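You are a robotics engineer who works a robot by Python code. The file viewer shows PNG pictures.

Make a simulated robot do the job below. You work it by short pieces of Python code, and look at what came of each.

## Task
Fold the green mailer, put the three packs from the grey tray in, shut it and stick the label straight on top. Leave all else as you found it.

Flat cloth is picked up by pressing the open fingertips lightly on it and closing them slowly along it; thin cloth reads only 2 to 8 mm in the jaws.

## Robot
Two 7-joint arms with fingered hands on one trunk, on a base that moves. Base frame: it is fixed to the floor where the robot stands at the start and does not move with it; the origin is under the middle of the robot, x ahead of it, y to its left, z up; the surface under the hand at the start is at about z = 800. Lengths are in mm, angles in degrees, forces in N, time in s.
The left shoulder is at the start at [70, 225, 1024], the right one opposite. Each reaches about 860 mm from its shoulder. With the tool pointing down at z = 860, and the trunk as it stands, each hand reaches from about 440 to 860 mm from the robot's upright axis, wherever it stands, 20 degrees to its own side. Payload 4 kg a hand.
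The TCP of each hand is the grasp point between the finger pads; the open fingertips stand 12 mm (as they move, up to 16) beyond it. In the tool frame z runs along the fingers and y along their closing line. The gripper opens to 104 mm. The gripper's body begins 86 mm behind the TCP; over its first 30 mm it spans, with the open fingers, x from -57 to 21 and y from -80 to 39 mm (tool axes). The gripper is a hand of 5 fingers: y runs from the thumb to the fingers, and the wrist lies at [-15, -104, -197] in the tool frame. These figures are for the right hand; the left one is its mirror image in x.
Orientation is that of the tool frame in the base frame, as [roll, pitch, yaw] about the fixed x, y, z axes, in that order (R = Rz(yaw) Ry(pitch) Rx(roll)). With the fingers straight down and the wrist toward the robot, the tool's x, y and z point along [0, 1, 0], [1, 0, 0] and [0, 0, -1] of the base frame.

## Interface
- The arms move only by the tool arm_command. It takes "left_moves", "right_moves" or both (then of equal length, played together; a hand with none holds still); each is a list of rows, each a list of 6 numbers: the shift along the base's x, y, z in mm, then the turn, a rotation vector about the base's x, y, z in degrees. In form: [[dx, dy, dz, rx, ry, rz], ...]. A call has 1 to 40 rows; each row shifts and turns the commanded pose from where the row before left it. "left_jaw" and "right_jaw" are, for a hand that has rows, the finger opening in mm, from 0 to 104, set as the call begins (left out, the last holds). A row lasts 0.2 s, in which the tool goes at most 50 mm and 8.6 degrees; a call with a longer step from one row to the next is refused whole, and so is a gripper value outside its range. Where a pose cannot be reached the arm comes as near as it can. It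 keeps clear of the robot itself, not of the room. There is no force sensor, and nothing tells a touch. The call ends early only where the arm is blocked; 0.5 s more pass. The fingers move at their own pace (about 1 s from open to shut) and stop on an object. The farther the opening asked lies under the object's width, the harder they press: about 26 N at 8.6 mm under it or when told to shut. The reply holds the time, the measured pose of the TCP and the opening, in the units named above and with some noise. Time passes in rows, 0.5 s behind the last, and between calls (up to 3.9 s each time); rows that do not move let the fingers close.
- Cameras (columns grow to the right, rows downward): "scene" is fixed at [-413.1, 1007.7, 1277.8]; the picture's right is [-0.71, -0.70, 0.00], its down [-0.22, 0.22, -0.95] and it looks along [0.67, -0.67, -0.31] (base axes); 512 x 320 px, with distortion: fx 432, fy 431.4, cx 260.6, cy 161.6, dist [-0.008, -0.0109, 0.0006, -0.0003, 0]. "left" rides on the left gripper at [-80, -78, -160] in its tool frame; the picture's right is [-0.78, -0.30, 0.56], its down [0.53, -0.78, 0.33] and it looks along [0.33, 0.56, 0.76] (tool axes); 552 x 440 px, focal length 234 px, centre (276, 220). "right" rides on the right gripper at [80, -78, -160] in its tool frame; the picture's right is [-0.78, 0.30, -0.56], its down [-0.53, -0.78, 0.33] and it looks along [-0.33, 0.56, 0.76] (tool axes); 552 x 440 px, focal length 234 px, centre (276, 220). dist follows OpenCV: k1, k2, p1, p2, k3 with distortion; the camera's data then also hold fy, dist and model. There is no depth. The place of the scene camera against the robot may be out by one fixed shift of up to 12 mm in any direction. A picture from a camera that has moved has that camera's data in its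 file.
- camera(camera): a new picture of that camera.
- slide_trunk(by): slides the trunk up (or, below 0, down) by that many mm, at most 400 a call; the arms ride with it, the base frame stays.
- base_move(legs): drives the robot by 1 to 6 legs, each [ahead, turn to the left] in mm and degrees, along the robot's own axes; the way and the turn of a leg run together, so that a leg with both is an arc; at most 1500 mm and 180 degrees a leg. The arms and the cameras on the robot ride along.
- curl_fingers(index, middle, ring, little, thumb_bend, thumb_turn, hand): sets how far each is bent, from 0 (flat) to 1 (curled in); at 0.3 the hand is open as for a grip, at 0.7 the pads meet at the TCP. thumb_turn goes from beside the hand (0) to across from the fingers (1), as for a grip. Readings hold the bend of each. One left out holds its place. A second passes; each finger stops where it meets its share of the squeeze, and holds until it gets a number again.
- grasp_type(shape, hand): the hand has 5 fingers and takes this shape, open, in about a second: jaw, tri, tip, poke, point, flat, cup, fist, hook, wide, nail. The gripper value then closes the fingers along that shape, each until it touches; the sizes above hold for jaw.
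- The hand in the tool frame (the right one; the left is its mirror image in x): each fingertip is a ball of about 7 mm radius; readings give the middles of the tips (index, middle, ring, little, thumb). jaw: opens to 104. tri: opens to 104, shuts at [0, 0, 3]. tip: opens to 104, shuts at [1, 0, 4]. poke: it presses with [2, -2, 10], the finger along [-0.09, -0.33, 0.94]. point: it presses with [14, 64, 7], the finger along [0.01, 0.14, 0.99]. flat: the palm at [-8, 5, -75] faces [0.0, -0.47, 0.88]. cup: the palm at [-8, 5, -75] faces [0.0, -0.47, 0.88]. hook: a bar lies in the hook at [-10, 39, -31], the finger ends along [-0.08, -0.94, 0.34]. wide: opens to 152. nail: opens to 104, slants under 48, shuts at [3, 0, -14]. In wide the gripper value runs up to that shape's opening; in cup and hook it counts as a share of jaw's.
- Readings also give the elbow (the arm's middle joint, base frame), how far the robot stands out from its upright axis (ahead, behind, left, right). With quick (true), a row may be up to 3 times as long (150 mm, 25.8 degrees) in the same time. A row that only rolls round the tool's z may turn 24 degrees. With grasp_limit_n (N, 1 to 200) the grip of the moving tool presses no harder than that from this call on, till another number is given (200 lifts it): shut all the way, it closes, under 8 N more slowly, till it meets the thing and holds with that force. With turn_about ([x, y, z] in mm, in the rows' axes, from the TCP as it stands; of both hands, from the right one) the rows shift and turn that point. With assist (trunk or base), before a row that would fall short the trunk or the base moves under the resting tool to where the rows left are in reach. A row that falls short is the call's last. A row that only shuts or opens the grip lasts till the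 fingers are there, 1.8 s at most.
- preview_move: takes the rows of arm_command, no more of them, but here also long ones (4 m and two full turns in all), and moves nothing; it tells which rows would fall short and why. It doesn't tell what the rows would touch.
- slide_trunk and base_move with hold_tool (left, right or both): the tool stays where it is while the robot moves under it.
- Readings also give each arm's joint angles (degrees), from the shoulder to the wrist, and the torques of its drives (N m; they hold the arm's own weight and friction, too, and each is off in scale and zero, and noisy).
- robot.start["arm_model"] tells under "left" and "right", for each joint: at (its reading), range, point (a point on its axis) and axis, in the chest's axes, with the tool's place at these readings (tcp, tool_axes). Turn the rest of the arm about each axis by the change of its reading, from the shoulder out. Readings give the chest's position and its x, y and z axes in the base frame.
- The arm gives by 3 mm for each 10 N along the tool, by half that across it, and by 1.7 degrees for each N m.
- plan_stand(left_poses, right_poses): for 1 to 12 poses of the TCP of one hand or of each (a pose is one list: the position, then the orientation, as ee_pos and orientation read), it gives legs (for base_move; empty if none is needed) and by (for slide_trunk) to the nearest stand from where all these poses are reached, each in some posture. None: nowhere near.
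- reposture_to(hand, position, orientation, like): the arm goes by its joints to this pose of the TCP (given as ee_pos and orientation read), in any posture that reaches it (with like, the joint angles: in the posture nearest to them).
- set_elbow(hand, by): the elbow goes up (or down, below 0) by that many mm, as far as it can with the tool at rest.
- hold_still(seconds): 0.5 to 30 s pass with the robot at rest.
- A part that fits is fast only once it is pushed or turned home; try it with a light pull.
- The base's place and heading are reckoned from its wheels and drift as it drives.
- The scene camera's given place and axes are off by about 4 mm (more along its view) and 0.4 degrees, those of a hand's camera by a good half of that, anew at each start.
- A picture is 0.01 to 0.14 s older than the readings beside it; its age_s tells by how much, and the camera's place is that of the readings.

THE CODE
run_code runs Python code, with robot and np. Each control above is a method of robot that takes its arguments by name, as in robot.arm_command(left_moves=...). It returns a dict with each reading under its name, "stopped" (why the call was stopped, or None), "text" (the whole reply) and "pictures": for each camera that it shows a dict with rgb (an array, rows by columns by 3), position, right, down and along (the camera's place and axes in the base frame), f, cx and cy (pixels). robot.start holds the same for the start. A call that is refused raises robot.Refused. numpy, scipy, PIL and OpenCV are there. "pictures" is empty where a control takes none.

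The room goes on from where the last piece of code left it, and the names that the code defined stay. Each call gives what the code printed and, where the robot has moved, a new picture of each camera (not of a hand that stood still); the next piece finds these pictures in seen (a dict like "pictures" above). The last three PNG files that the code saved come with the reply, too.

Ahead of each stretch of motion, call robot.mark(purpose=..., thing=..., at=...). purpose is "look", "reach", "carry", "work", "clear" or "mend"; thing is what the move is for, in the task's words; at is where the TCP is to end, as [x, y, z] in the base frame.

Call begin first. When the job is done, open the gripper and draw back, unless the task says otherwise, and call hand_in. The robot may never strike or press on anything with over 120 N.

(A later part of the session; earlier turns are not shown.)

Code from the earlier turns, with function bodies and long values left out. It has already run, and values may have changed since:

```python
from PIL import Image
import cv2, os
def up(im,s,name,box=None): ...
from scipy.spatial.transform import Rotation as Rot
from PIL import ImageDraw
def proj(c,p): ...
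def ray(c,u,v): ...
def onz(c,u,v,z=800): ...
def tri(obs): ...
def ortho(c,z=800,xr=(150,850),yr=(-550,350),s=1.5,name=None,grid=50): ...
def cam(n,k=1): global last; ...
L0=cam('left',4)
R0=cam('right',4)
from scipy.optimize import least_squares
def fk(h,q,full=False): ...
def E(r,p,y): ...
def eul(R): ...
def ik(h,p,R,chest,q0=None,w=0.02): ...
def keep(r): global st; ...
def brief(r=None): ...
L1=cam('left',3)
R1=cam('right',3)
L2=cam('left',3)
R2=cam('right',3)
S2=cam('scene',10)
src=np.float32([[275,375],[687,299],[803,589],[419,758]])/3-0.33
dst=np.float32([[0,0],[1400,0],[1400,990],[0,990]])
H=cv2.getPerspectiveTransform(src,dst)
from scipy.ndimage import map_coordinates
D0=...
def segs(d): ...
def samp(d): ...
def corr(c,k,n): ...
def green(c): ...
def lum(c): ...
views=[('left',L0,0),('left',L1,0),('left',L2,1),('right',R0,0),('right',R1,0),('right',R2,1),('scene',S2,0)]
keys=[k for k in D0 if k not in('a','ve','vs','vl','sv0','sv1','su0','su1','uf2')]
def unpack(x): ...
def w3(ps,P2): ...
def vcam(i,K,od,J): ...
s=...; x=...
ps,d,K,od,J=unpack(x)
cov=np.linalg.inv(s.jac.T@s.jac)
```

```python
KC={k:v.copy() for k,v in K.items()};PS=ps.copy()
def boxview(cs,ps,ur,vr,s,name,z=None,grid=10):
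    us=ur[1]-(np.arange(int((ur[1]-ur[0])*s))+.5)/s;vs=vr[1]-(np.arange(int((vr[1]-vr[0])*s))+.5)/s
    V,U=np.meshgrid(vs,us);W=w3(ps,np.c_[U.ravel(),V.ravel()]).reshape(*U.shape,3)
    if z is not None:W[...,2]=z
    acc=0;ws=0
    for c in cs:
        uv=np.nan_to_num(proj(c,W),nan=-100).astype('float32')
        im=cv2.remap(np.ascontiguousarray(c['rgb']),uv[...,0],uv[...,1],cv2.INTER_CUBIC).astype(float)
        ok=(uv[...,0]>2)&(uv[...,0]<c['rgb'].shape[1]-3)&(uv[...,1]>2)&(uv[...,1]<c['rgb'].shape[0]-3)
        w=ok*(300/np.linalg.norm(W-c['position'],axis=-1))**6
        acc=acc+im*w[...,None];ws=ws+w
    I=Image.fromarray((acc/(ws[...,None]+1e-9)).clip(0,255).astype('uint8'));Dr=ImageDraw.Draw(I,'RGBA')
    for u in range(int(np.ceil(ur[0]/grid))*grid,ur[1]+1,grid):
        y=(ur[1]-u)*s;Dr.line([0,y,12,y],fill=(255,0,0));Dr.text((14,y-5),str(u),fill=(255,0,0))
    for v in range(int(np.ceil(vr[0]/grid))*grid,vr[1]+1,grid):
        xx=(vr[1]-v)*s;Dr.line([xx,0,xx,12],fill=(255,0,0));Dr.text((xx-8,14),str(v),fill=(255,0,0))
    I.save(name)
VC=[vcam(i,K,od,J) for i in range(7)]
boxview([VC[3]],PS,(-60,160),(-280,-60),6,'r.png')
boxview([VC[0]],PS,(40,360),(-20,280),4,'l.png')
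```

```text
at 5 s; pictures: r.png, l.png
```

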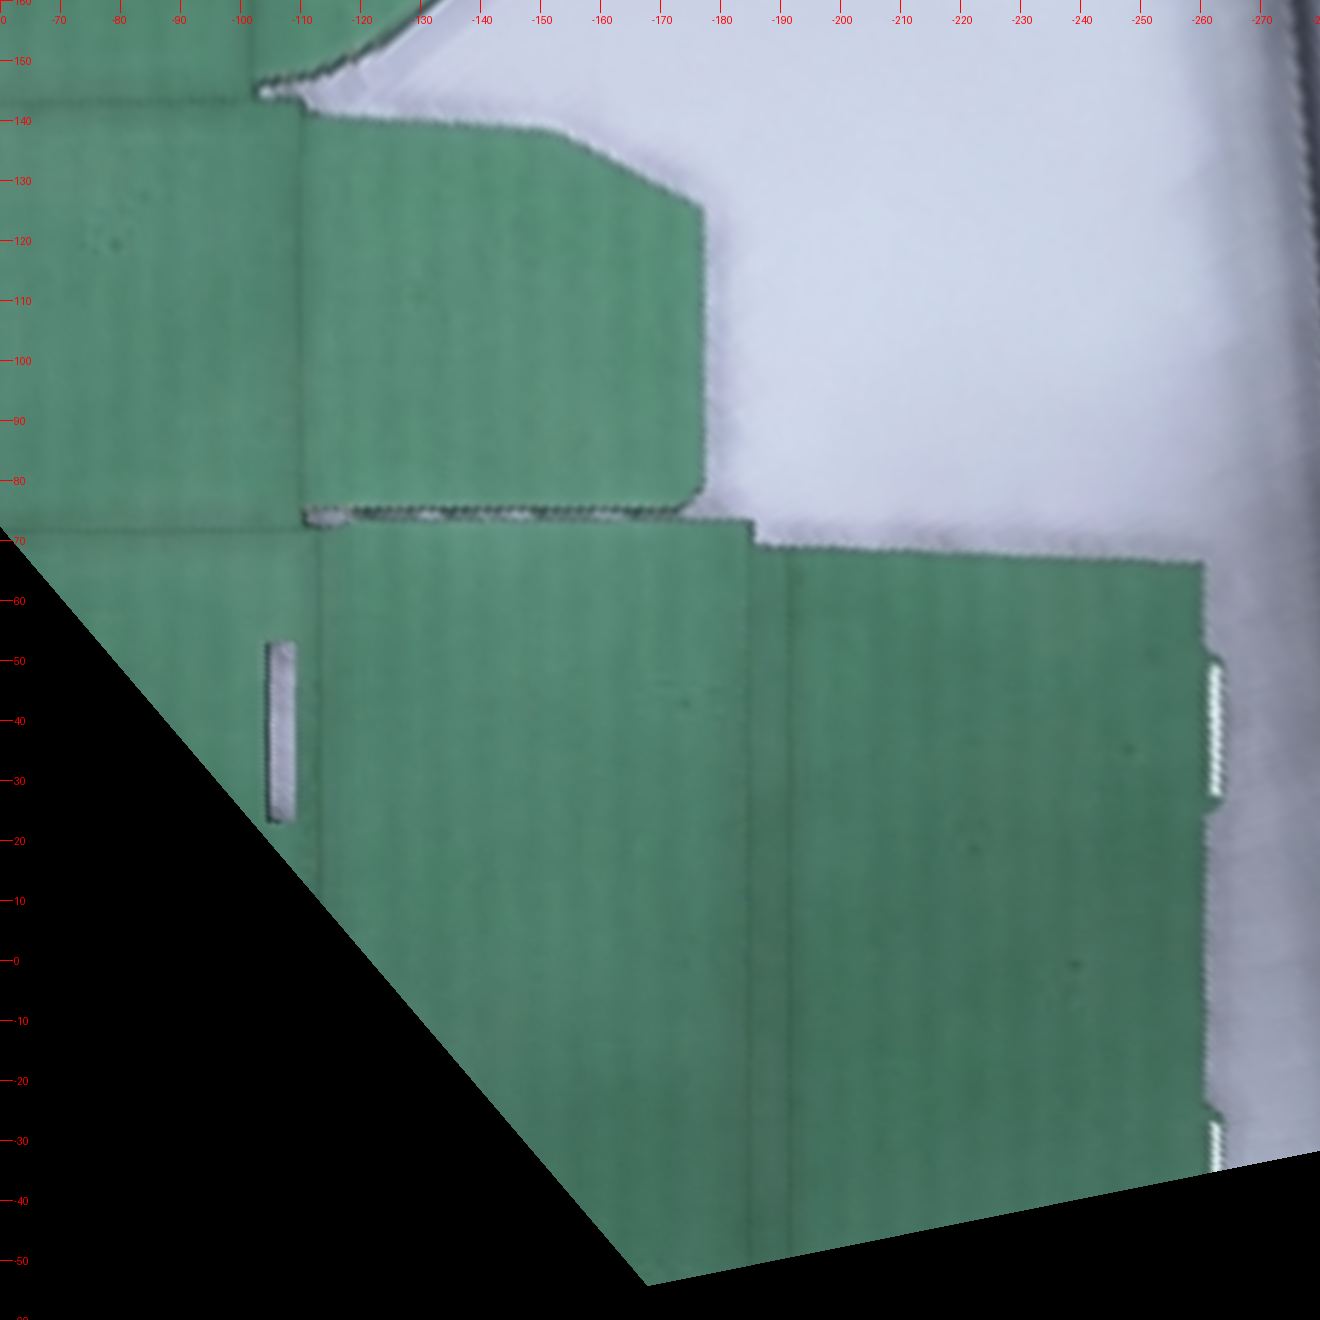

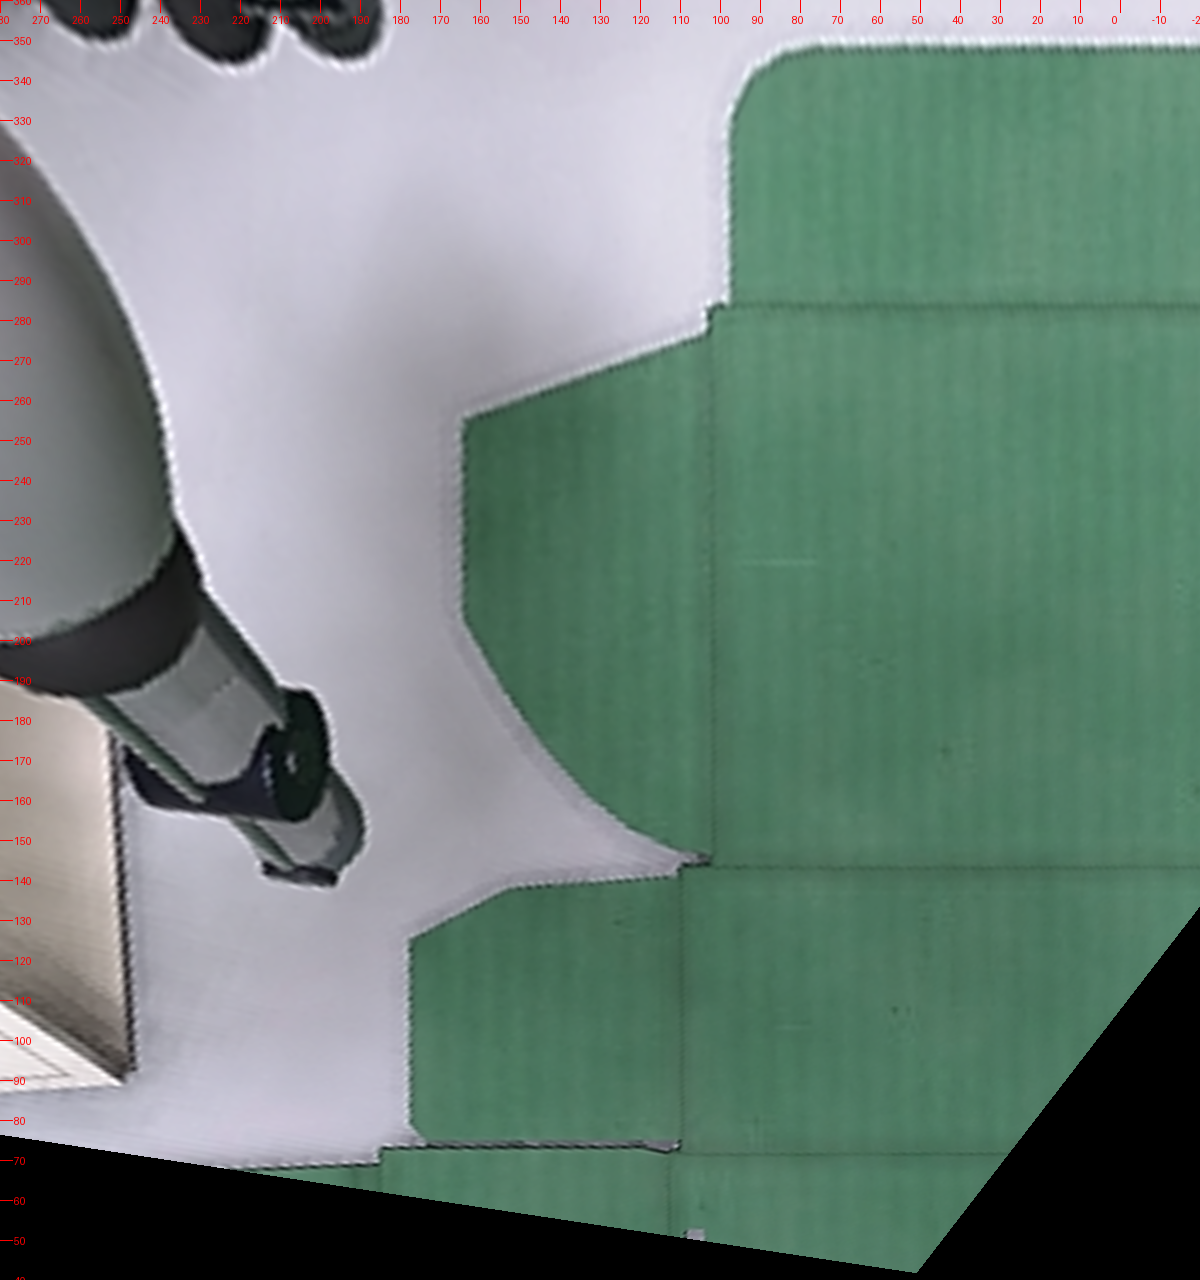

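```python
from scipy.spatial.transform import Slerp
def cc(c,n): return corr(c,KC[n],n)
def shot(n,k=2): return cc(cam(n,k),n)
def meas(h,r=None):
    r=r or st
    return np.array(r[h+'_ee_pos'],float),E(*r[h+'_orientation'])
CMD={h:meas(h) for h in('left','right')}
def Rz(a):return Rot.from_euler('z',a,degrees=True).as_matrix()
def Ry(a):return Rot.from_euler('y',a,degrees=True).as_matrix()
def Rx(a):return Rot.from_euler('x',a,degrees=True).as_matrix()
BX=np.array([283.35,-71.68,803.5]);TH=-1.32
def B(u,v,w):return BX+Rz(TH)@np.array([u,v,w],float)
def iB(p):return (np.asarray(p,float)-BX)@Rz(TH)
def O(yaw,fwd=0,side=0):
    # yaw in box frame; fwd>0 swings the fingers toward tool +y (wrist goes down); side turns about tool y
    return Rz(TH)@E(180,0,yaw)@Rx(-fwd)@Ry(side)
def dense(p0,R0,wps,v,w):
    # wps: list of (p,R[,v]) -> cumulative time knots
    T=[0];Ps=[p0];Rs=[R0]
    for k in wps:
        p,R=k[0],k[1];vv=k[2] if len(k)>2 else v
        if R is None:R=Rs[-1]
        a=np.degrees(np.linalg.norm(Rot.from_matrix(R@Rs[-1].T).as_rotvec()))
        T.append(T[-1]+max(np.linalg.norm(p-Ps[-1])/vv,a/w,1e-3));Ps.append(np.array(p,float));Rs.append(R)
    return np.array(T),np.array(Ps),Rs
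def mkrows(paths,v=35,w=7.5,n=None,hold=0):
    Dn={h:dense(*CMD[h],wps,v,w) for h,wps in paths.items()}
    N=n or int(np.ceil(max(d[0][-1] for d in Dn.values())-1e-6));N=max(N,1);out={};end={}
    for h,(T,Ps,Rs) in Dn.items():
        ts=np.linspace(0,T[-1],N+1);P=np.stack([np.interp(ts,T,Ps[:,i]) for i in range(3)],1)
        RR=Slerp(T,Rot.from_matrix(np.array(Rs)))(np.clip(ts,0,T[-1]))
        out[h]=[np.r_[P[i+1]-P[i],np.degrees((RR[i+1]*RR[i].inv()).as_rotvec())].round(3).tolist() for i in range(N)]+[[0.]*6]*hold
        end[h]=(Ps[-1],Rs[-1])
    return out,end
def prev(left=None,right=None,**k):
    rows,_=mkrows({h:p for h,p in(('left',left),('right',right)) if p},**k)
    r=robot.preview_move(**{h+'_moves':x for h,x in rows.items()});print(len(list(rows.values())[0]),'rows:',r['text']);return r
def go(left=None,right=None,lj=None,rj=None,lim=None,quiet=False,**k):
    rows,end=mkrows({h:p for h,p in(('left',left),('right',right)) if p},**k)
    a={h+'_moves':x for h,x in rows.items()}
    if lj is not None:a['left_jaw']=lj
    if rj is not None:a['right_jaw']=rj
    if lim is not None:a['grasp_limit_n']=lim
    r=keep(robot.arm_command(**a));CMD.update(end)
    if r['stopped'] or 'short' in r['text']:print('!!!',r['stopped'],r['text'][:500])
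    if not quiet:rep(list(rows))
    return r
def tips(h,r=None):
    r=r or st;p,R=meas(h,r);return np.array(r[h+'_fingertips'])@R.T+p
def rep(hs=('left','right')):
    for h in hs:
        p,R=meas(h);e=p-CMD[h][0];er=np.degrees(Rot.from_matrix(R@CMD[h][1].T).as_rotvec())
        T=iB(tips(h))
        print(h,'t',st['time_s'],'tcp(box)',iB(p).round(1),'err',e.round(1),er.round(1),'gap',st[h+'_finger_gap'],'idx',T[0].round(1),'thumb',T[4].round(1),'q',np.round(st[h+'_joint angles']),'tq',st[h+'_joint torques'])
np.set_printoptions(suppress=True,linewidth=200)
robot.mark(purpose='reach',thing='green mailer front wall',at=B(-130,-60,50).tolist())
r=keep(robot.grasp_type(shape='nail',hand='right'));print(r['text'])
prev(left=[(B(-10,62,60),O(0))],right=[(B(-130,-60,60),O(90,15))])
```

```text
time_s: 5.6
left_ee_pos: [306.2, 67.9, 1104.3]
left_orientation: [-179.9, 0.1, 89.9]
left_finger_gap: 103.6
left_shape: jaw
left_bend: [0.3, 0.3, 0.3, 0.3, 0.3, 0.97]
left_fingertips: [[-6.7, 58.6, 3.3], [10.6, 59.3, 3.9], [28.4, 60.1, -1.1], [42.9, 57.1, -18.8], [0.5, -59.7, 1.7]]
left_joint angles: [75.9, 25.1, -54.9, 119.6, 51.1, -115.3, 70.8]
left_joint torques: [15.27, -0.88, 5.43, 0.09, -0.73, 0.18, -0.12]
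left_elbow: [188.4, 346.8, 1138.9]
right_ee_pos: [204.7, -333.0, 1096.4]
right_orientation: [180.0, 0.0, 89.8]
right_finger_gap: 103.5
right_shape: nail
right_bend: [0.31, 0.92, 0.93, 0.93, 0.3, 0.97]
right_fingertips: [[1.1, 57.7, 3.3], [-9.2, -3.2, -44.9], [-25.7, -6.5, -51.5], [-37.0, -9.1, -56.3], [-0.4, -59.1, 1.9]]
right_joint angles: [11.6, 145.2, -17.9, 139.3, 98.6, -21.2, 47.6]
right_joint torques: [4.28, 7.19, 3.99, -4.45, -0.14, 0.44, -0.06]
right_elbow: [-148.4, -420.7, 1470.8]
trunk travel left (down, up): [-698.0, 242.0]
robot x, y, heading: [-181.6, 1.2, 0.1]
stands out: [564.0, 270.0, 424.0, 493.0]
chest position: [-180.0, 0.7, 1203.6]
chest axes: [[1.0, -0.0027, -0.0002], [0.0027, 1.0, 0.0001], [0.0002, -0.0001, 1.0]]
13 rows: right hand would fall short: row 2, 3, 4, 5, 6, 7, 8, 9, 10, 11, 12, 13 (row 2: joint 4 at its end (1 is at the shoulder); short by 19.0 mm and 1.0 degrees; the last pose is in reach with the trunk moved by 50.0 mm; with assist the robot looks for a place from which the rows are in reach)
left fingertips at the last pose, as now bent (base frame): [[270.0, -67.0, 860.0], [287.0, -68.0, 859.0], [304.0, -70.0, 863.0], [319.0, -67.0, 882.0], [279.0, 50.0, 861.0]]
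right fingertips at the last pose, as now bent (base frame): [[211.0, -129.0, 876.0], [138.0, -138.0, 907.0], [133.0, -154.0, 913.0], [130.0, -165.0, 916.0], [97.0, -127.0, 846.0]]
at 6 s; pictures: scene
```

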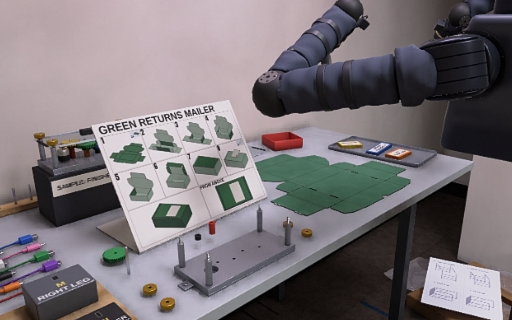

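```python
for fw in (0,15,30):
    r=prev(left=[(B(-10,62,60),O(0))],right=[(np.array([230,-290,960.]),O(90,0)),(B(-125,-60,60),O(90,fw))])
print(r.keys())
```

```text
13 rows: right hand would fall short: row 8, 9, 10, 11, 12, 13 (row 8: joint 4 at its end (1 is at the shoulder); short by 19.0 mm and 0.0 degrees; the last pose is in reach with the trunk moved by 50.0 mm; with assist the robot looks for a place from which the rows are in reach)
left fingertips at the last pose, as now bent (base frame): [[270.0, -67.0, 860.0], [287.0, -68.0, 859.0], [304.0, -70.0, 863.0], [319.0, -67.0, 882.0], [279.0, 50.0, 861.0]]
right fingertips at the last pose, as now bent (base frame): [[217.0, -129.0, 860.0], [155.0, -138.0, 909.0], [152.0, -155.0, 916.0], [149.0, -166.0, 920.0], [100.0, -128.0, 861.0]]
13 rows: right hand would fall short: row 7, 8, 9, 10, 11, 12, 13 (row 7: joint 4 at its end (1 is at the shoulder); short by 9.0 mm and 1.0 degrees; the last pose is in reach with the trunk moved by 50.0 mm; with assist the robot looks for a place from which the rows are in reach)
left fingertips at the last pose, as now bent (base frame): [[270.0, -67.0, 860.0], [287.0, -68.0, 859.0], [304.0, -70.0, 863.0], [319.0, -67.0, 882.0], [279.0, 50.0, 861.0]]
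right fingertips at the last pose, as now bent (base frame): [[216.0, -129.0, 875.0], [143.0, -138.0, 907.0], [138.0, -155.0, 913.0], [135.0, -166.0, 916.0], [103.0, -128.0, 846.0]]
13 rows: right hand would fall short: row 7, 8, 9, 10, 11, 12, 13 (row 7: joint 4 at its end (1 is at the shoulder); short by 17.0 mm and 3.0 degrees; another posture of the arm reaches the last pose; with assist the robot looks for a place from which the rows are in reach)
left fingertips at the last pose, as now bent (base frame): [[270.0, -67.0, 860.0], [287.0, -68.0, 859.0], [304.0, -70.0, 863.0], [319.0, -67.0, 882.0], [279.0, 50.0, 861.0]]
right fingertips at the last pose, as now bent (base frame): [[211.0, -129.0, 889.0], [132.0, -138.0, 901.0], [126.0, -154.0, 906.0], [122.0, -165.0, 908.0], [109.0, -128.0, 832.0]]
dict_keys(['stopped', 'text', 'right hand would fall short', 'left fingertips at the last pose, as now bent (base frame)', 'right fingertips at the last pose, as now bent (base frame)', 'pictures'])
at 6 s; pictures: scene
```

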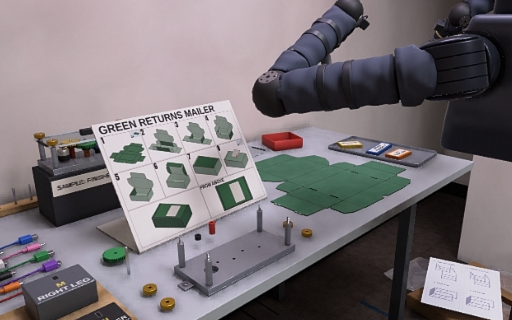

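```python
def prev(left=None,right=None,**k):
    rows,_=mkrows({h:p for h,p in(('left',left),('right',right)) if p},**k)
    r=robot.preview_move(**{h+'_moves':x for h,x in rows.items()});print(len(list(rows.values())[0]),'rows:',[l[:400] for l in r['text'].split('\n') if 'fingertips' not in l]);return r
for fw in (15,30):
  for w in (40,30):
    r=prev(left=[(B(-10,62,60),O(0))],right=[(np.array([240,-280,900.]),O(90,10)),(B(-125,-60,w),O(90,fw))])
```

```text
13 rows: ['right hand would fall short: row 3, 9, 10, 11, 12, 13 (row 3: joint 4 at its end (1 is at the shoulder); short by 10.0 mm and 1.0 degrees; another posture of the arm reaches the last pose; with assist the robot looks for a place from which the rows are in reach)']
13 rows: ['right hand would fall short: row 3, 9, 10, 11, 12, 13 (row 3: joint 4 at its end (1 is at the shoulder); short by 10.0 mm and 1.0 degrees; another posture of the arm reaches the last pose; with assist the robot looks for a place from which the rows are in reach)']
13 rows: ['right hand would fall short: row 3, 9, 10, 11, 12, 13 (row 3: joint 4 at its end (1 is at the shoulder); short by 10.0 mm and 1.0 degrees; another posture of the arm reaches the last pose; with assist the robot looks for a place from which the rows are in reach)']
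13 rows: ['right hand would fall short: row 3, 9, 10, 11, 12, 13 (row 3: joint 4 at its end (1 is at the shoulder); short by 10.0 mm and 1.0 degrees; another posture of the arm reaches the last pose; with assist the robot looks for a place from which the rows are in reach)']
at 6 s; pictures: scene
```

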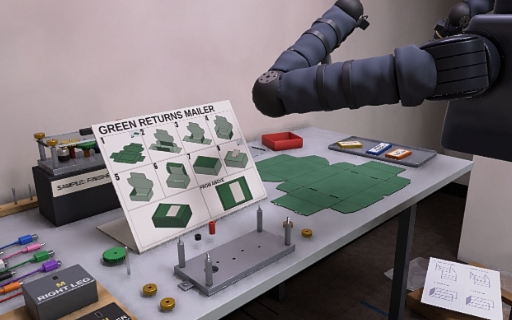

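```python
def wrist(h,p,R):return p+R@np.array([-15 if h=='right' else 15,-104,-197])
def wd(h,p,R):
    sh=np.array(st['chest position'])+[70,-225 if h=='right' else 225,0];return round(float(np.linalg.norm(wrist(h,p,R)-sh)))
for fw in (0,15,30):
  for w in (40,10): print(fw,w,wd('right',B(-125,-60,w),O(90,fw)),wd('right',B(-125,0,w),O(90,fw)))
for fw in (15,30):
    r=prev(right=[(np.array([270,-290,1020.]),O(90,0)),(np.array([260,-220,900.]),O(90,10)),(B(-125,-60,35),O(90,fw))])
```

```text
0 40 245 272
0 10 266 291
15 40 243 270
15 10 268 293
30 40 268 293
30 10 295 318
12 rows: ['every row is in reach']
12 rows: ['every row is in reach']
at 6 s; pictures: scene
```

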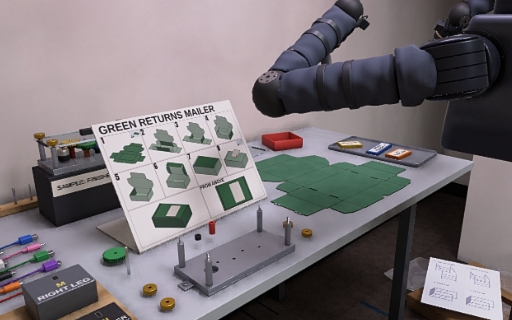

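```python
def show(*ns,s=2.2,k=2):
    global L,R_,S
    for n in ns:
        c=shot(n,k if n!='scene' else 5)
        if n=='left':L=c;up(c,s,'l.png')
        elif n=='right':R_=c;up(c,s,'r.png')
        else:S=c;up(c,6,'s.png',(215,60,445,240))
r=go(left=[(B(-10,62,30),O(0))],right=[(np.array([270,-290,1020.]),O(90,0)),(np.array([260,-220,900.]),O(90,10)),(B(-128,-60,32),O(90,15))],lj=60,rj=44)
print(st['right_fingertips'],st['right_bend'],st['left_fingertips'])
show('left','right','scene')
```

```text
left t 10.0 tcp(box) [-7.4 62.  32.7] err [ 2.6 -0.   2.7] [-0.2 -0.2 -0.2] gap 60.5 idx [-13.5  25.1  28.6] thumb [-7.1 99.6 28.6] q [ 56.  29. -76.  96.  80. -57. -34.] tq [15.09, -0.6, 5.94, 2.86, 0.33, 0.46, -0.07]
right t 10.0 tcp(box) [-127.9  -61.    33.1] err [ 0.1 -1.   1.1] [-0.2  0.2 -0.3] gap 43.3 idx [-103.2  -60.1   53.7] thumb [-160.5  -60.2   39.8] q [  0.  41. -60. 142. -29. -86.  68.] tq [3.88, 2.77, 1.8, 5.83, -0.83, 0.3, -0.1]
[[0.9, 29.1, -13.6], [-8.8, -4.6, -47.0], [-24.7, -7.3, -55.0], [-36.3, -7.9, -60.5], [0.6, -29.8, -14.8]] [0.62, 0.93, 0.95, 0.96, 0.41, 1.0] [[-6.0, 36.9, 4.2], [11.2, 36.7, 3.6], [26.7, 38.0, -0.5], [41.8, 39.0, -11.6], [0.1, -37.6, 4.0]]
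at 10 s; pictures: scene, right, left, l.png, r.png, s.png
```

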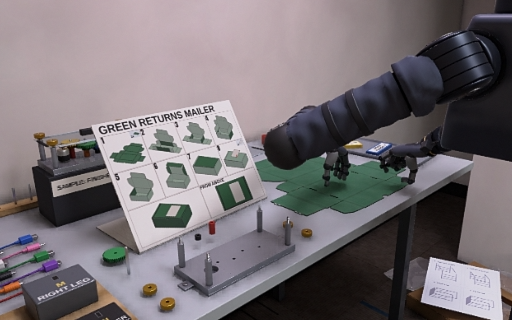

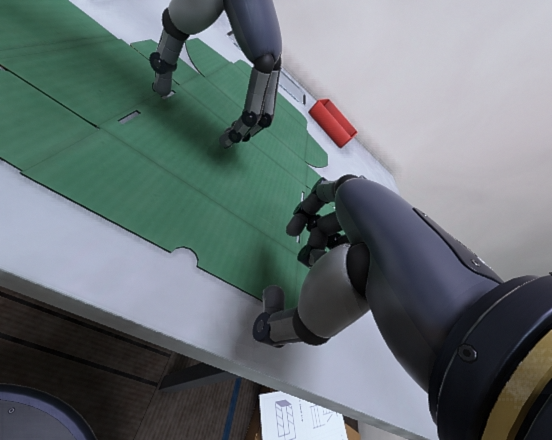

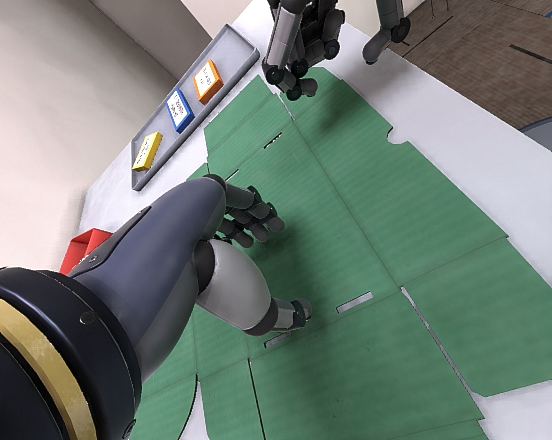

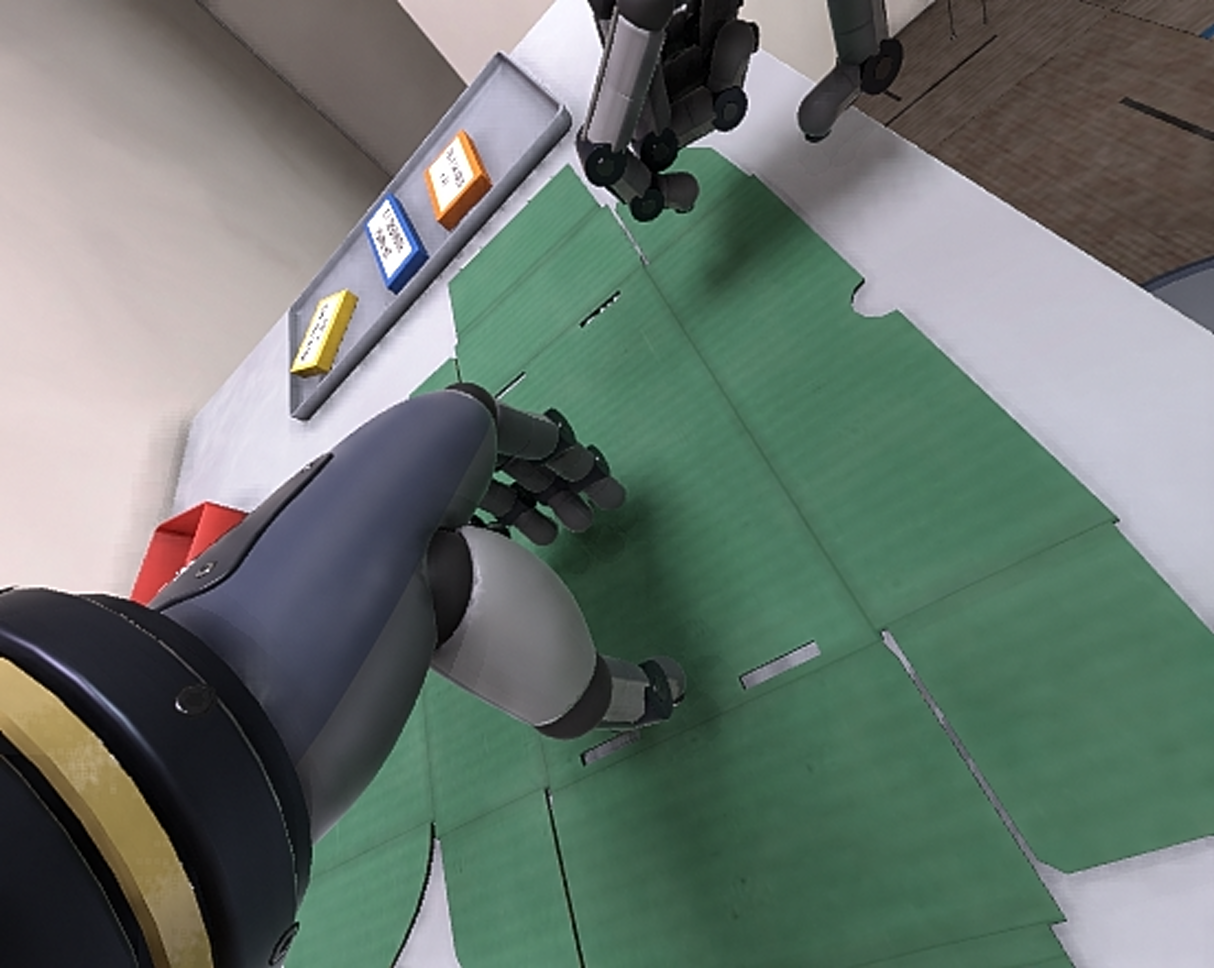

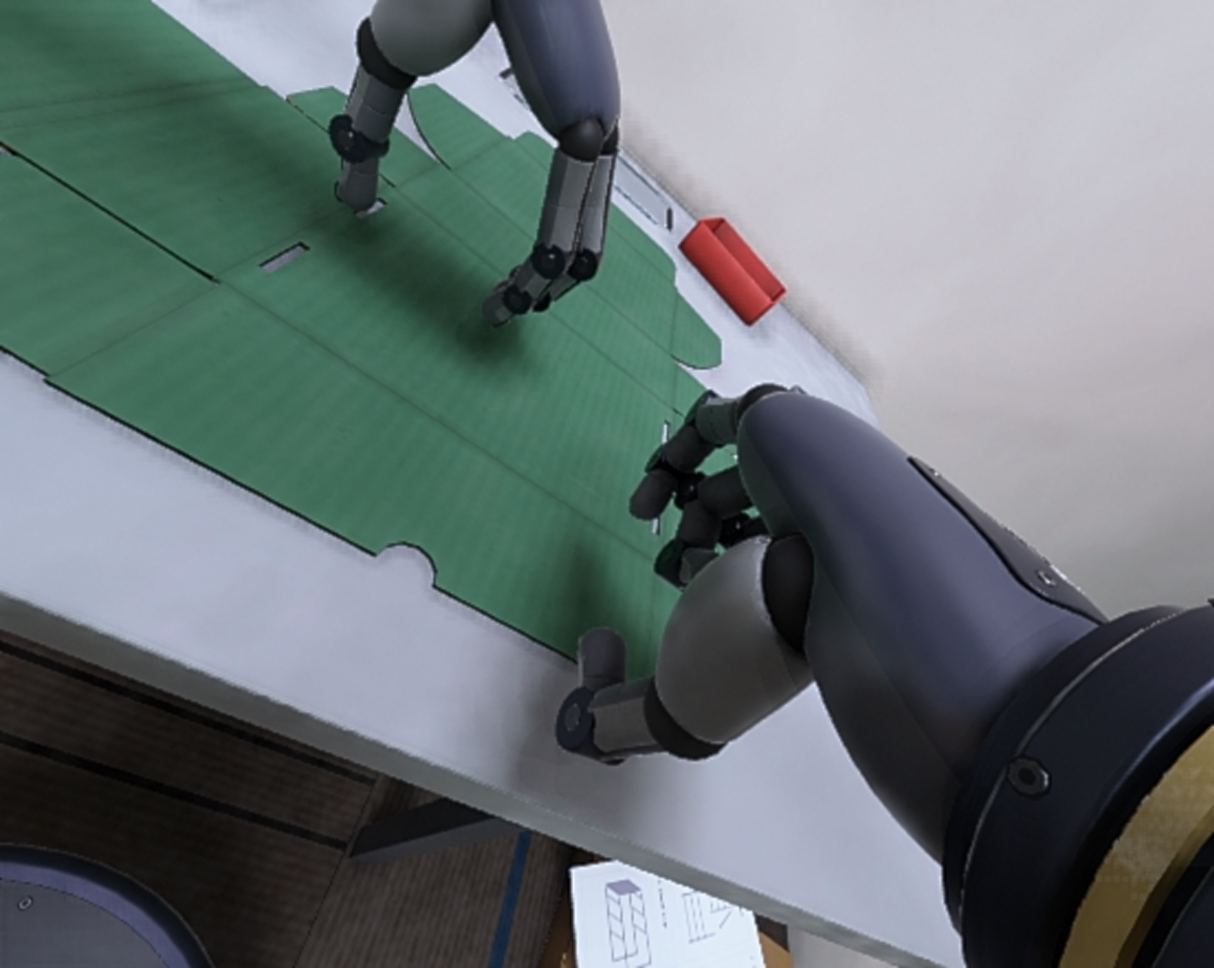

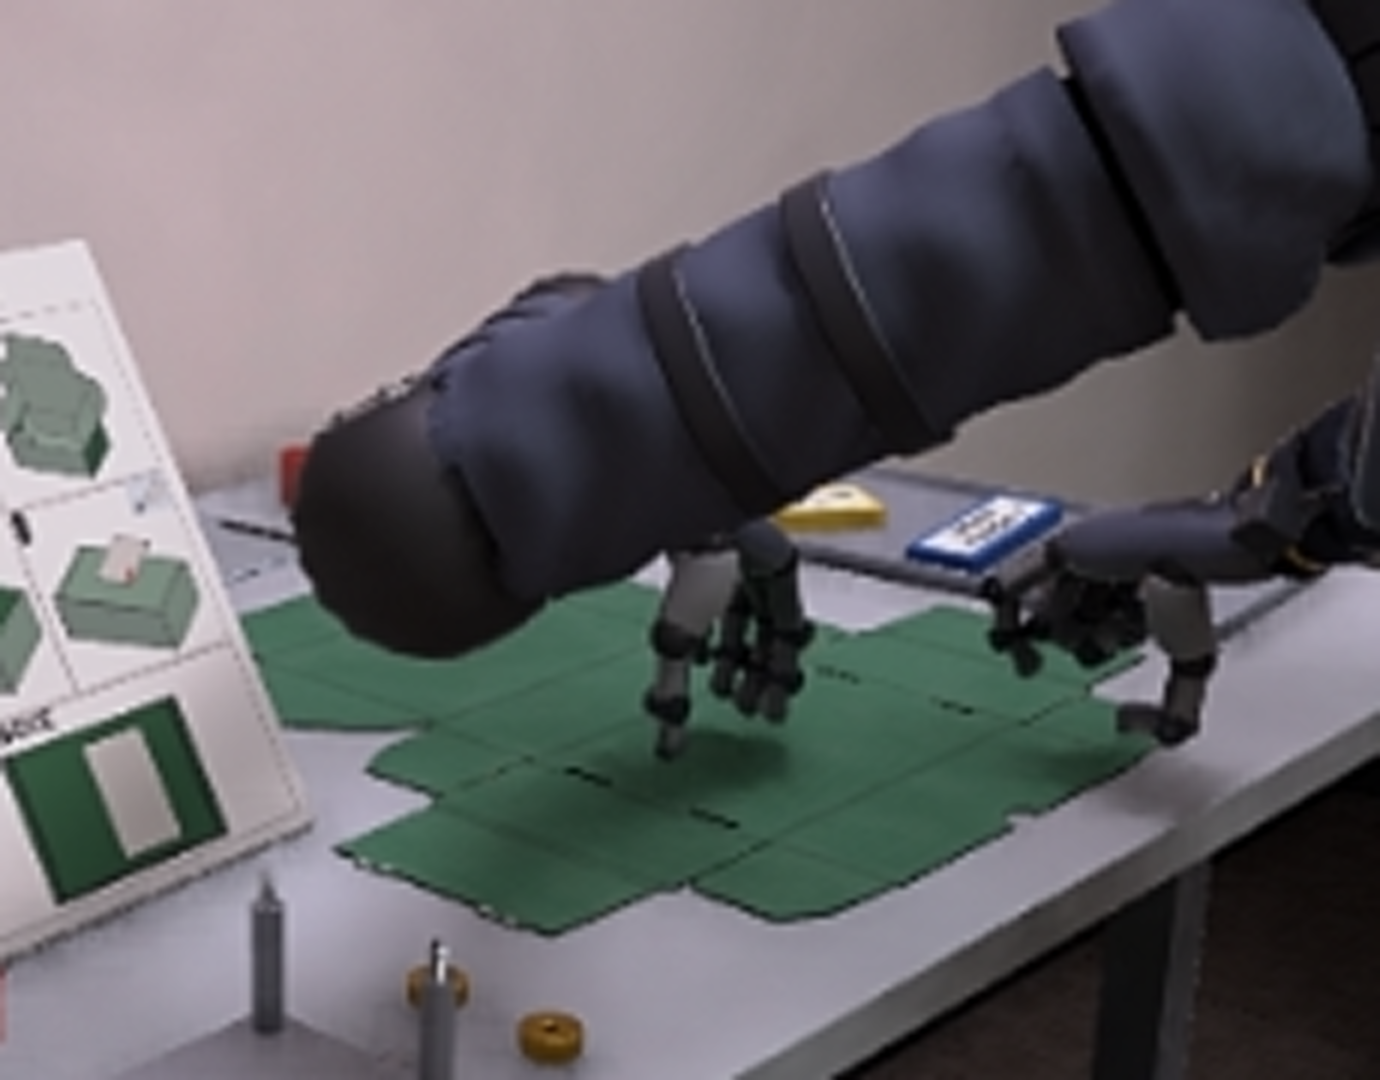

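```python
print(st['left_elbow'],st['right_elbow'])
L=shot('left',4);R_=shot('right',4)
def zoom(c,box,s,name,pts=None,step=10):
    a=c['rgb'][box[1]:box[3],box[0]:box[2]]
    a=(255*(a/255.)**0.7).astype('uint8')
    I=Image.fromarray(cv2.resize(np.ascontiguousarray(a),None,fx=s,fy=s,interpolation=cv2.INTER_CUBIC));Dr=ImageDraw.Draw(I)
    for u in range(int(np.ceil(box[0]/step))*step,box[2],step):
        x=(u-box[0]+.5)*s;Dr.line([x,0,x,8],fill=(255,0,0));Dr.text((x-8,10),str(u),fill=(255,0,0))
    for v in range(int(np.ceil(box[1]/step))*step,box[3],step):
        y=(v-box[1]+.5)*s;Dr.line([0,y,8,y],fill=(255,0,0));Dr.text((10,y-5),str(v),fill=(255,0,0))
    if pts is not None:
        for p in proj(c,np.array(pts)):
            if np.isnan(p[0]):continue
            x,y=(p-box[:2]+.5)*s;Dr.ellipse([x-3,y-3,x+3,y+3],fill=(255,255,0))
    I.save(name)
TP=np.r_[tips('right'),tips('left')]
zoom(L,(255,0,425,110),8,'l.png',TP);zoom(R_,(230,180,360,360),6,'r.png',TP);zoom(R_,(135,20,295,165),7,'s.png',TP)
```

```text
[142.3, 365.6, 1040.8] [-98.2, -427.5, 941.4]
at 10 s; pictures: l.png, r.png, s.png
```

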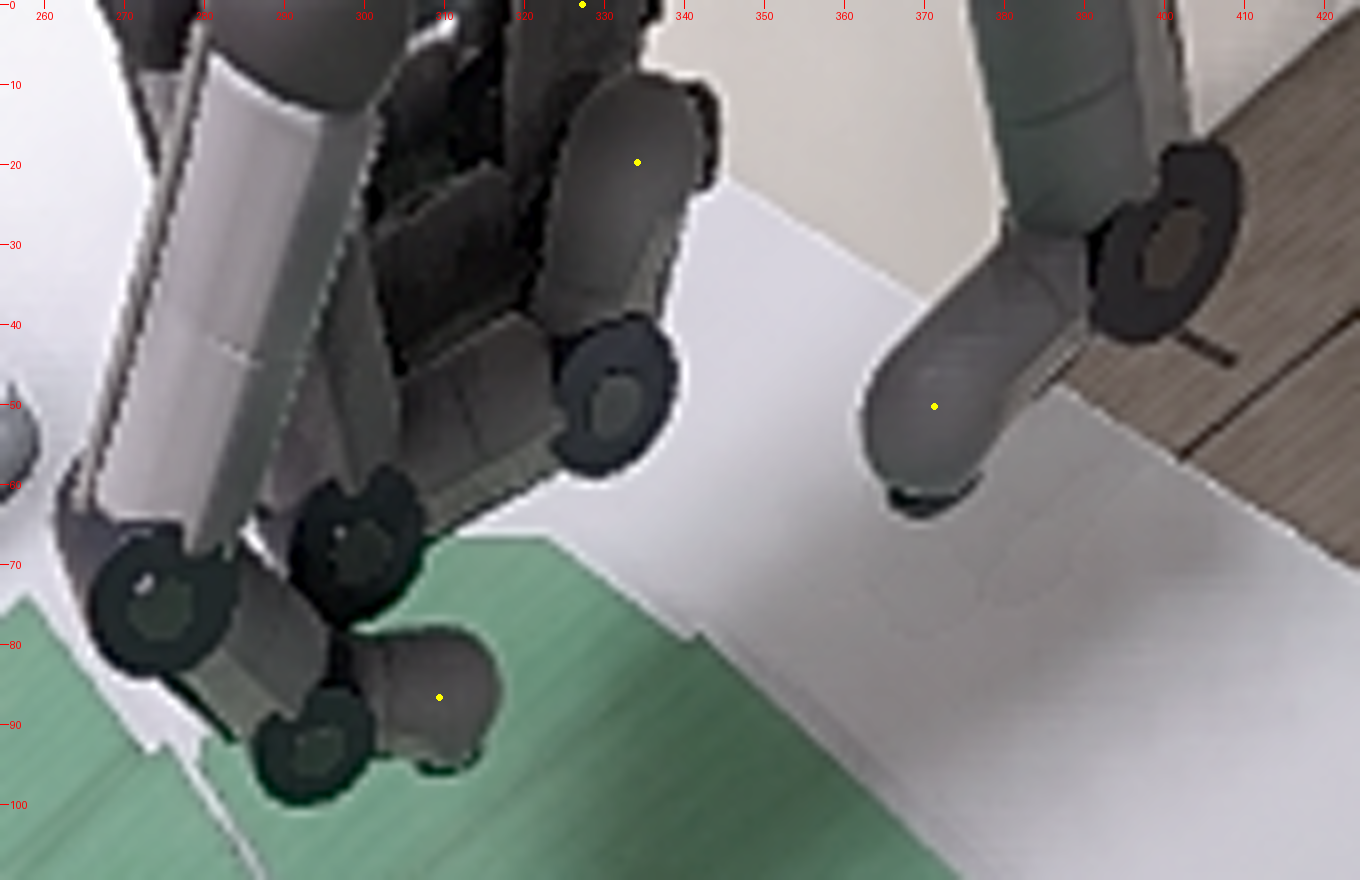

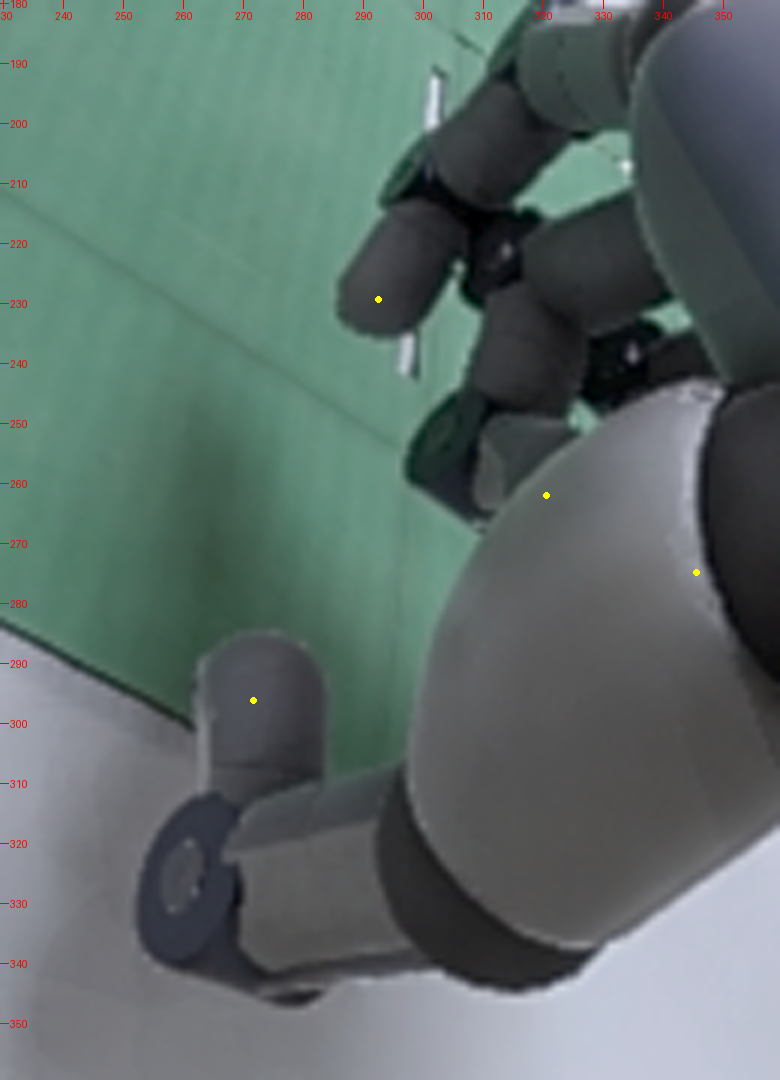

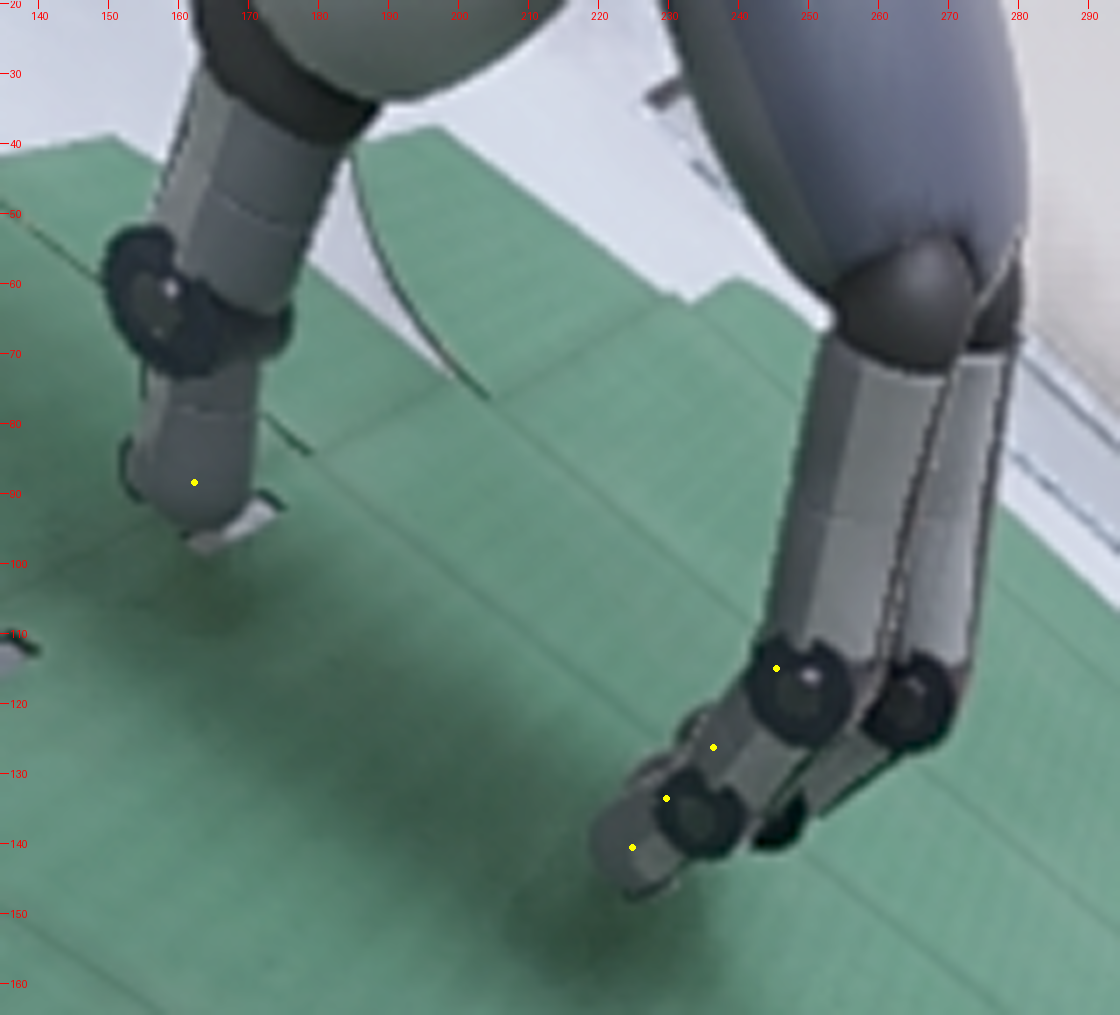

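```python
p,Rr=meas('right')
def tool(x):return ((x-p)@Rr).round(1)
a,e=tri([(L,400.8,31.5),(R_,259.8,325.3)]);print('thumb IP disc',tool(a),iB(a).round(1),e)
def ontool(c,u,v,x):
    d=ray(c,u,v);n=Rr[:,0];t=(x-(c['position']-p)@n)/(d@n);return c['position']+t*d
for nm,uv,x in [('th nail',(367.5,63),0),('th nail',(366,61),-3),('th nail',(371,63.5),3),('thumb tip',(371.2,50.3),0),('idx nail',(311,95.5),1),('idx DIP',(294,93),9),('idx PIP',(274.3,75.5),12),('IP rim',(397,42),10)]:
    a=ontool(L,*uv,x);print(nm,tool(a),iB(a).round(1))
```

```text
thumb IP disc [  5.9 -51.8 -20.4] [-183.2  -54.8   39.6] [array([-0.6, -0.3]), array([-0.8,  0.3])]
th nail [ -0.  -26.4  -5.5] [-154.8  -60.9   31.7]
th nail [ -3.  -26.6  -6. ] [-155.1  -63.9   32.1]
th nail [  3.  -28.1  -5.4] [-156.4  -57.8   31.2]
thumb tip [  0.  -30.  -14.5] [-160.6  -60.8   39.5]
idx nail [ 1.  29.6 -5.1] [-100.5  -60.1   45.6]
idx DIP [  9.   45.2 -20.7] [-89.4 -52.1  64.7]
idx PIP [ 12.   56.2 -43.7] [-84.6 -49.   89.7]
IP rim [ 10.  -47.  -16.1] [-177.3  -50.7   36.6]
at 10 s; pictures: none, as the robot has not moved
```

```python
for n in('left','right'):
    rs=[robot.camera(camera=n) for _ in range(6)]
    ps_=np.array([r['pictures'][n]['position'] for r in rs]);print(n,ps_.std(0),ps_.mean(0),rs[0].keys())
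    p,Rr=meas(n);print(p+Rr@np.array([80 if n=='right' else -80,-78,-160]))
    a,b=fk(n,st[n+'_joint angles']);ax=np.array(st['chest axes']).T;print('fk',ax@a+st['chest position'],p,CMD[n][0])
print(st['text'])
```

```text
left [0. 0. 0.] [199.2  71.8 993.3] dict_keys(['stopped', 'text', 'taken', 'pictures'])
[198.92695132  71.13984722 995.64652919]
fk [278.35873822  -9.34335339 836.52002778] [277.4  -9.5 836.2] [274.78090482  -9.46608992 833.5       ]
right [0. 0. 0.] [ 40.1 -44.8 971.1] dict_keys(['stopped', 'text', 'taken', 'pictures'])
[ 40.10864414 -46.01460973 971.0868999 ]
fk [ 154.11786517 -128.849512    837.99921354] [ 154.1 -129.7  836.6] [ 154.00178899 -128.71543029  835.5       ]
time_s: 10.0
left_ee_pos: [277.4, -9.5, 836.2]
left_orientation: [179.8, -0.2, -1.5]
left_finger_gap: 60.5
left_shape: jaw
left_bend: [0.47, 0.47, 0.47, 0.47, 0.47, 0.99]
left_fingertips: [[-6.0, 36.9, 4.2], [11.2, 36.7, 3.6], [26.7, 38.0, -0.5], [41.8, 39.0, -11.6], [0.1, -37.6, 4.0]]
left_joint angles: [56.4, 28.7, -75.8, 95.9, 80.1, -57.3, -33.6]
left_joint torques: [15.09, -0.6, 5.94, 2.86, 0.33, 0.46, -0.07]
left_elbow: [142.3, 365.6, 1040.8]
right_ee_pos: [154.1, -129.7, 836.6]
right_orientation: [165.2, 0.2, 88.4]
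right_finger_gap: 43.3
right_shape: nail
right_bend: [0.62, 0.93, 0.95, 0.96, 0.41, 1.0]
right_fingertips: [[0.9, 29.1, -13.6], [-8.8, -4.6, -47.0], [-24.7, -7.3, -55.0], [-36.3, -7.9, -60.5], [0.6, -29.8, -14.8]]
right_joint angles: [0.3, 40.7, -60.5, 141.8, -29.4, -86.1, 68.3]
right_joint torques: [3.88, 2.77, 1.8, 5.83, -0.83, 0.3, -0.1]
right_elbow: [-98.2, -427.5, 941.4]
left joints allow a turn about the tool's z of: [150.0, -120.0]
right joints allow a turn about the tool's z of: [80.0, -330.0]
trunk travel left (down, up): [-698.0, 242.0]
robot x, y, heading: [-181.6, 1.2, 0.1]
stands out: [528.0, 270.0, 438.0, 503.0]
chest position: [-180.4, 0.2, 1205.2]
chest axes: [[1.0, -0.0027, -0.0001], [0.0027, 1.0, -0.0001], [0.0001, 0.0001, 1.0]]
at 10 s; pictures: none, as the robot has not moved
```

```python
CH=np.array([-181,0,1203.5]);CAX=Rz(0.15)
def fkw(h,r=None):
    r=r or st;a,b=fk(h,r[h+'_joint angles']);return CAX@a+CH,CAX@b
def jac(h,q):
    a,b=fk(h,q);Jm=np.zeros((6,7))
    for i in range(7):
        dq=np.array(q,float);dq[i]+=.01;a2,b2=fk(h,dq)
        Jm[:3,i]=(a2-a)/np.radians(.01)/1000;Jm[3:,i]=Rot.from_matrix(b2@b.T).as_rotvec()/np.radians(.01)
    return Jm
def force(h,r0,r=None):
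    r=r or st;Jm=jac(h,r[h+'_joint angles']);dt=np.array(r[h+'_joint torques'])-r0[h+'_joint torques']
    W=np.array([1,1,1,1,3,3,3.]);return np.linalg.lstsq(Jm[:3].T*W[:,None],dt*W,rcond=None)[0].round(1)
def rep(hs=('left','right'),ref=None):
    for h in hs:
        p,R=meas(h);e=p-CMD[h][0];er=np.degrees(Rot.from_matrix(R@CMD[h][1].T).as_rotvec())
        T=iB(tips(h));f=st[h+'_fingertips']
        print(h[0],'t',st['time_s'],'tcp',iB(p).round(1),'err',e.round(1),'fkerr',(fkw(h)[0]-CMD[h][0]).round(1),er.round(1),'gap',st[h+'_finger_gap'],'idx',T[0].round(1),'th',T[4].round(1),'\n    tool idx',f[0],'th',f[4],'q',np.round(st[h+'_joint angles']),'F',force(h,REF[h]) if h in REF else None)
def at(pt,u,v,w,R,vel=None):
    t=(B(u,v,w)-R@np.array(pt,float),R)
    return t+(vel,) if vel else t
NT=[0,-26.4,-5.5]
REF={'left':st,'right':st}
rep()
robot.mark(purpose='reach',thing='green mailer base and front wall',at=at(NT,-150,-55,0,O(90,2))[0].tolist())
go(left=[(B(-20,60,12),O(0))],right=[at(NT,-150,-55,4,O(90,2))],v=12,hold=1)
REF={'left':st,'right':st}
go(left=[(B(-20,60,6),O(0))],right=[at(NT,-150,-55,-1,O(90,2))],v=3,hold=1)
```

```text
l t 10.0 tcp [-7.4 62.  32.7] err [ 2.6 -0.   2.7] fkerr [3.1 2.4 1.4] [-0.2 -0.2 -0.2] gap 60.5 idx [-13.5  25.1  28.6] th [-7.1 99.6 28.6] 
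    tool idx [-6.0, 36.9, 4.2] th [0.1, -37.6, 4.0] q [ 56.  29. -76.  96.  80. -57. -34.] F [0. 0. 0.]
r t 10.0 tcp [-127.9  -61.    33.1] err [ 0.1 -1.   1.1] fkerr [0.2 1.5 0.8] [-0.2  0.2 -0.3] gap 43.3 idx [-103.2  -60.1   53.7] th [-160.5  -60.2   39.8] 
    tool idx [0.9, 29.1, -13.6] th [0.6, -29.8, -14.8] q [  0.  41. -60. 142. -29. -86.  68.] F [0. 0. 0.]
l t 11.2 tcp [-15.5  60.   12.6] err [ 4.5 -0.1  0.6] fkerr [3.7 3.  0.6] [-0.1 -0.2  0. ] gap 60.5 idx [-21.5  23.1   8.4] th [-15.4  97.6   8.5] 
    tool idx [-6.0, 36.9, 4.2] th [0.1, -37.6, 4.0] q [ 54.  29. -77.  96.  78. -56. -33.] F [-0.2 -1.1 -1.3]
r t 11.2 tcp [-122.2  -53.7   -0.8] err [ 1.2  1.3 -0.2] fkerr [ 1.   3.2 -1.4] [0.  0.3 0.2] gap 43.4 idx [-93.6 -52.6  13.7] th [-152.5  -53.2   13.1] 
    tool idx [0.9, 29.1, -13.6] th [0.6, -29.8, -14.8] q [  6.  38. -56. 136. -10. -89.  64.] F [0.9 0.  0.1]
l t 12.0 tcp [-16.   58.8  10.7] err [ 4.  -1.3  4.7] fkerr [3.7 1.9 5.2] [-0.3 -0.4  0. ] gap 59.9 idx [-22.   21.9   6.7] th [-15.9  96.4   6.5] 
    tool idx [-6.0, 36.9, 4.2] th [0.1, -37.6, 4.0] q [ 54.  29. -77.  96.  78. -55. -33.] F [ 0.   0.5 -7.7]
r t 12.0 tcp [-121.3  -54.5   -6.5] err [ 2.1  0.4 -0.9] fkerr [ 1.9  3.  -1.9] [0.  0.2 0.2] gap 43.4 idx [-92.7 -53.5   8. ] th [-151.6  -54.     7.4] 
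    tool idx [0.9, 29.1, -13.6] th [0.6, -29.8, -14.8] q [  5.  38. -56. 135. -10. -88.  65.] F [-1.  -0.6  0.9]
at 12 s; pictures: scene, right, left
```

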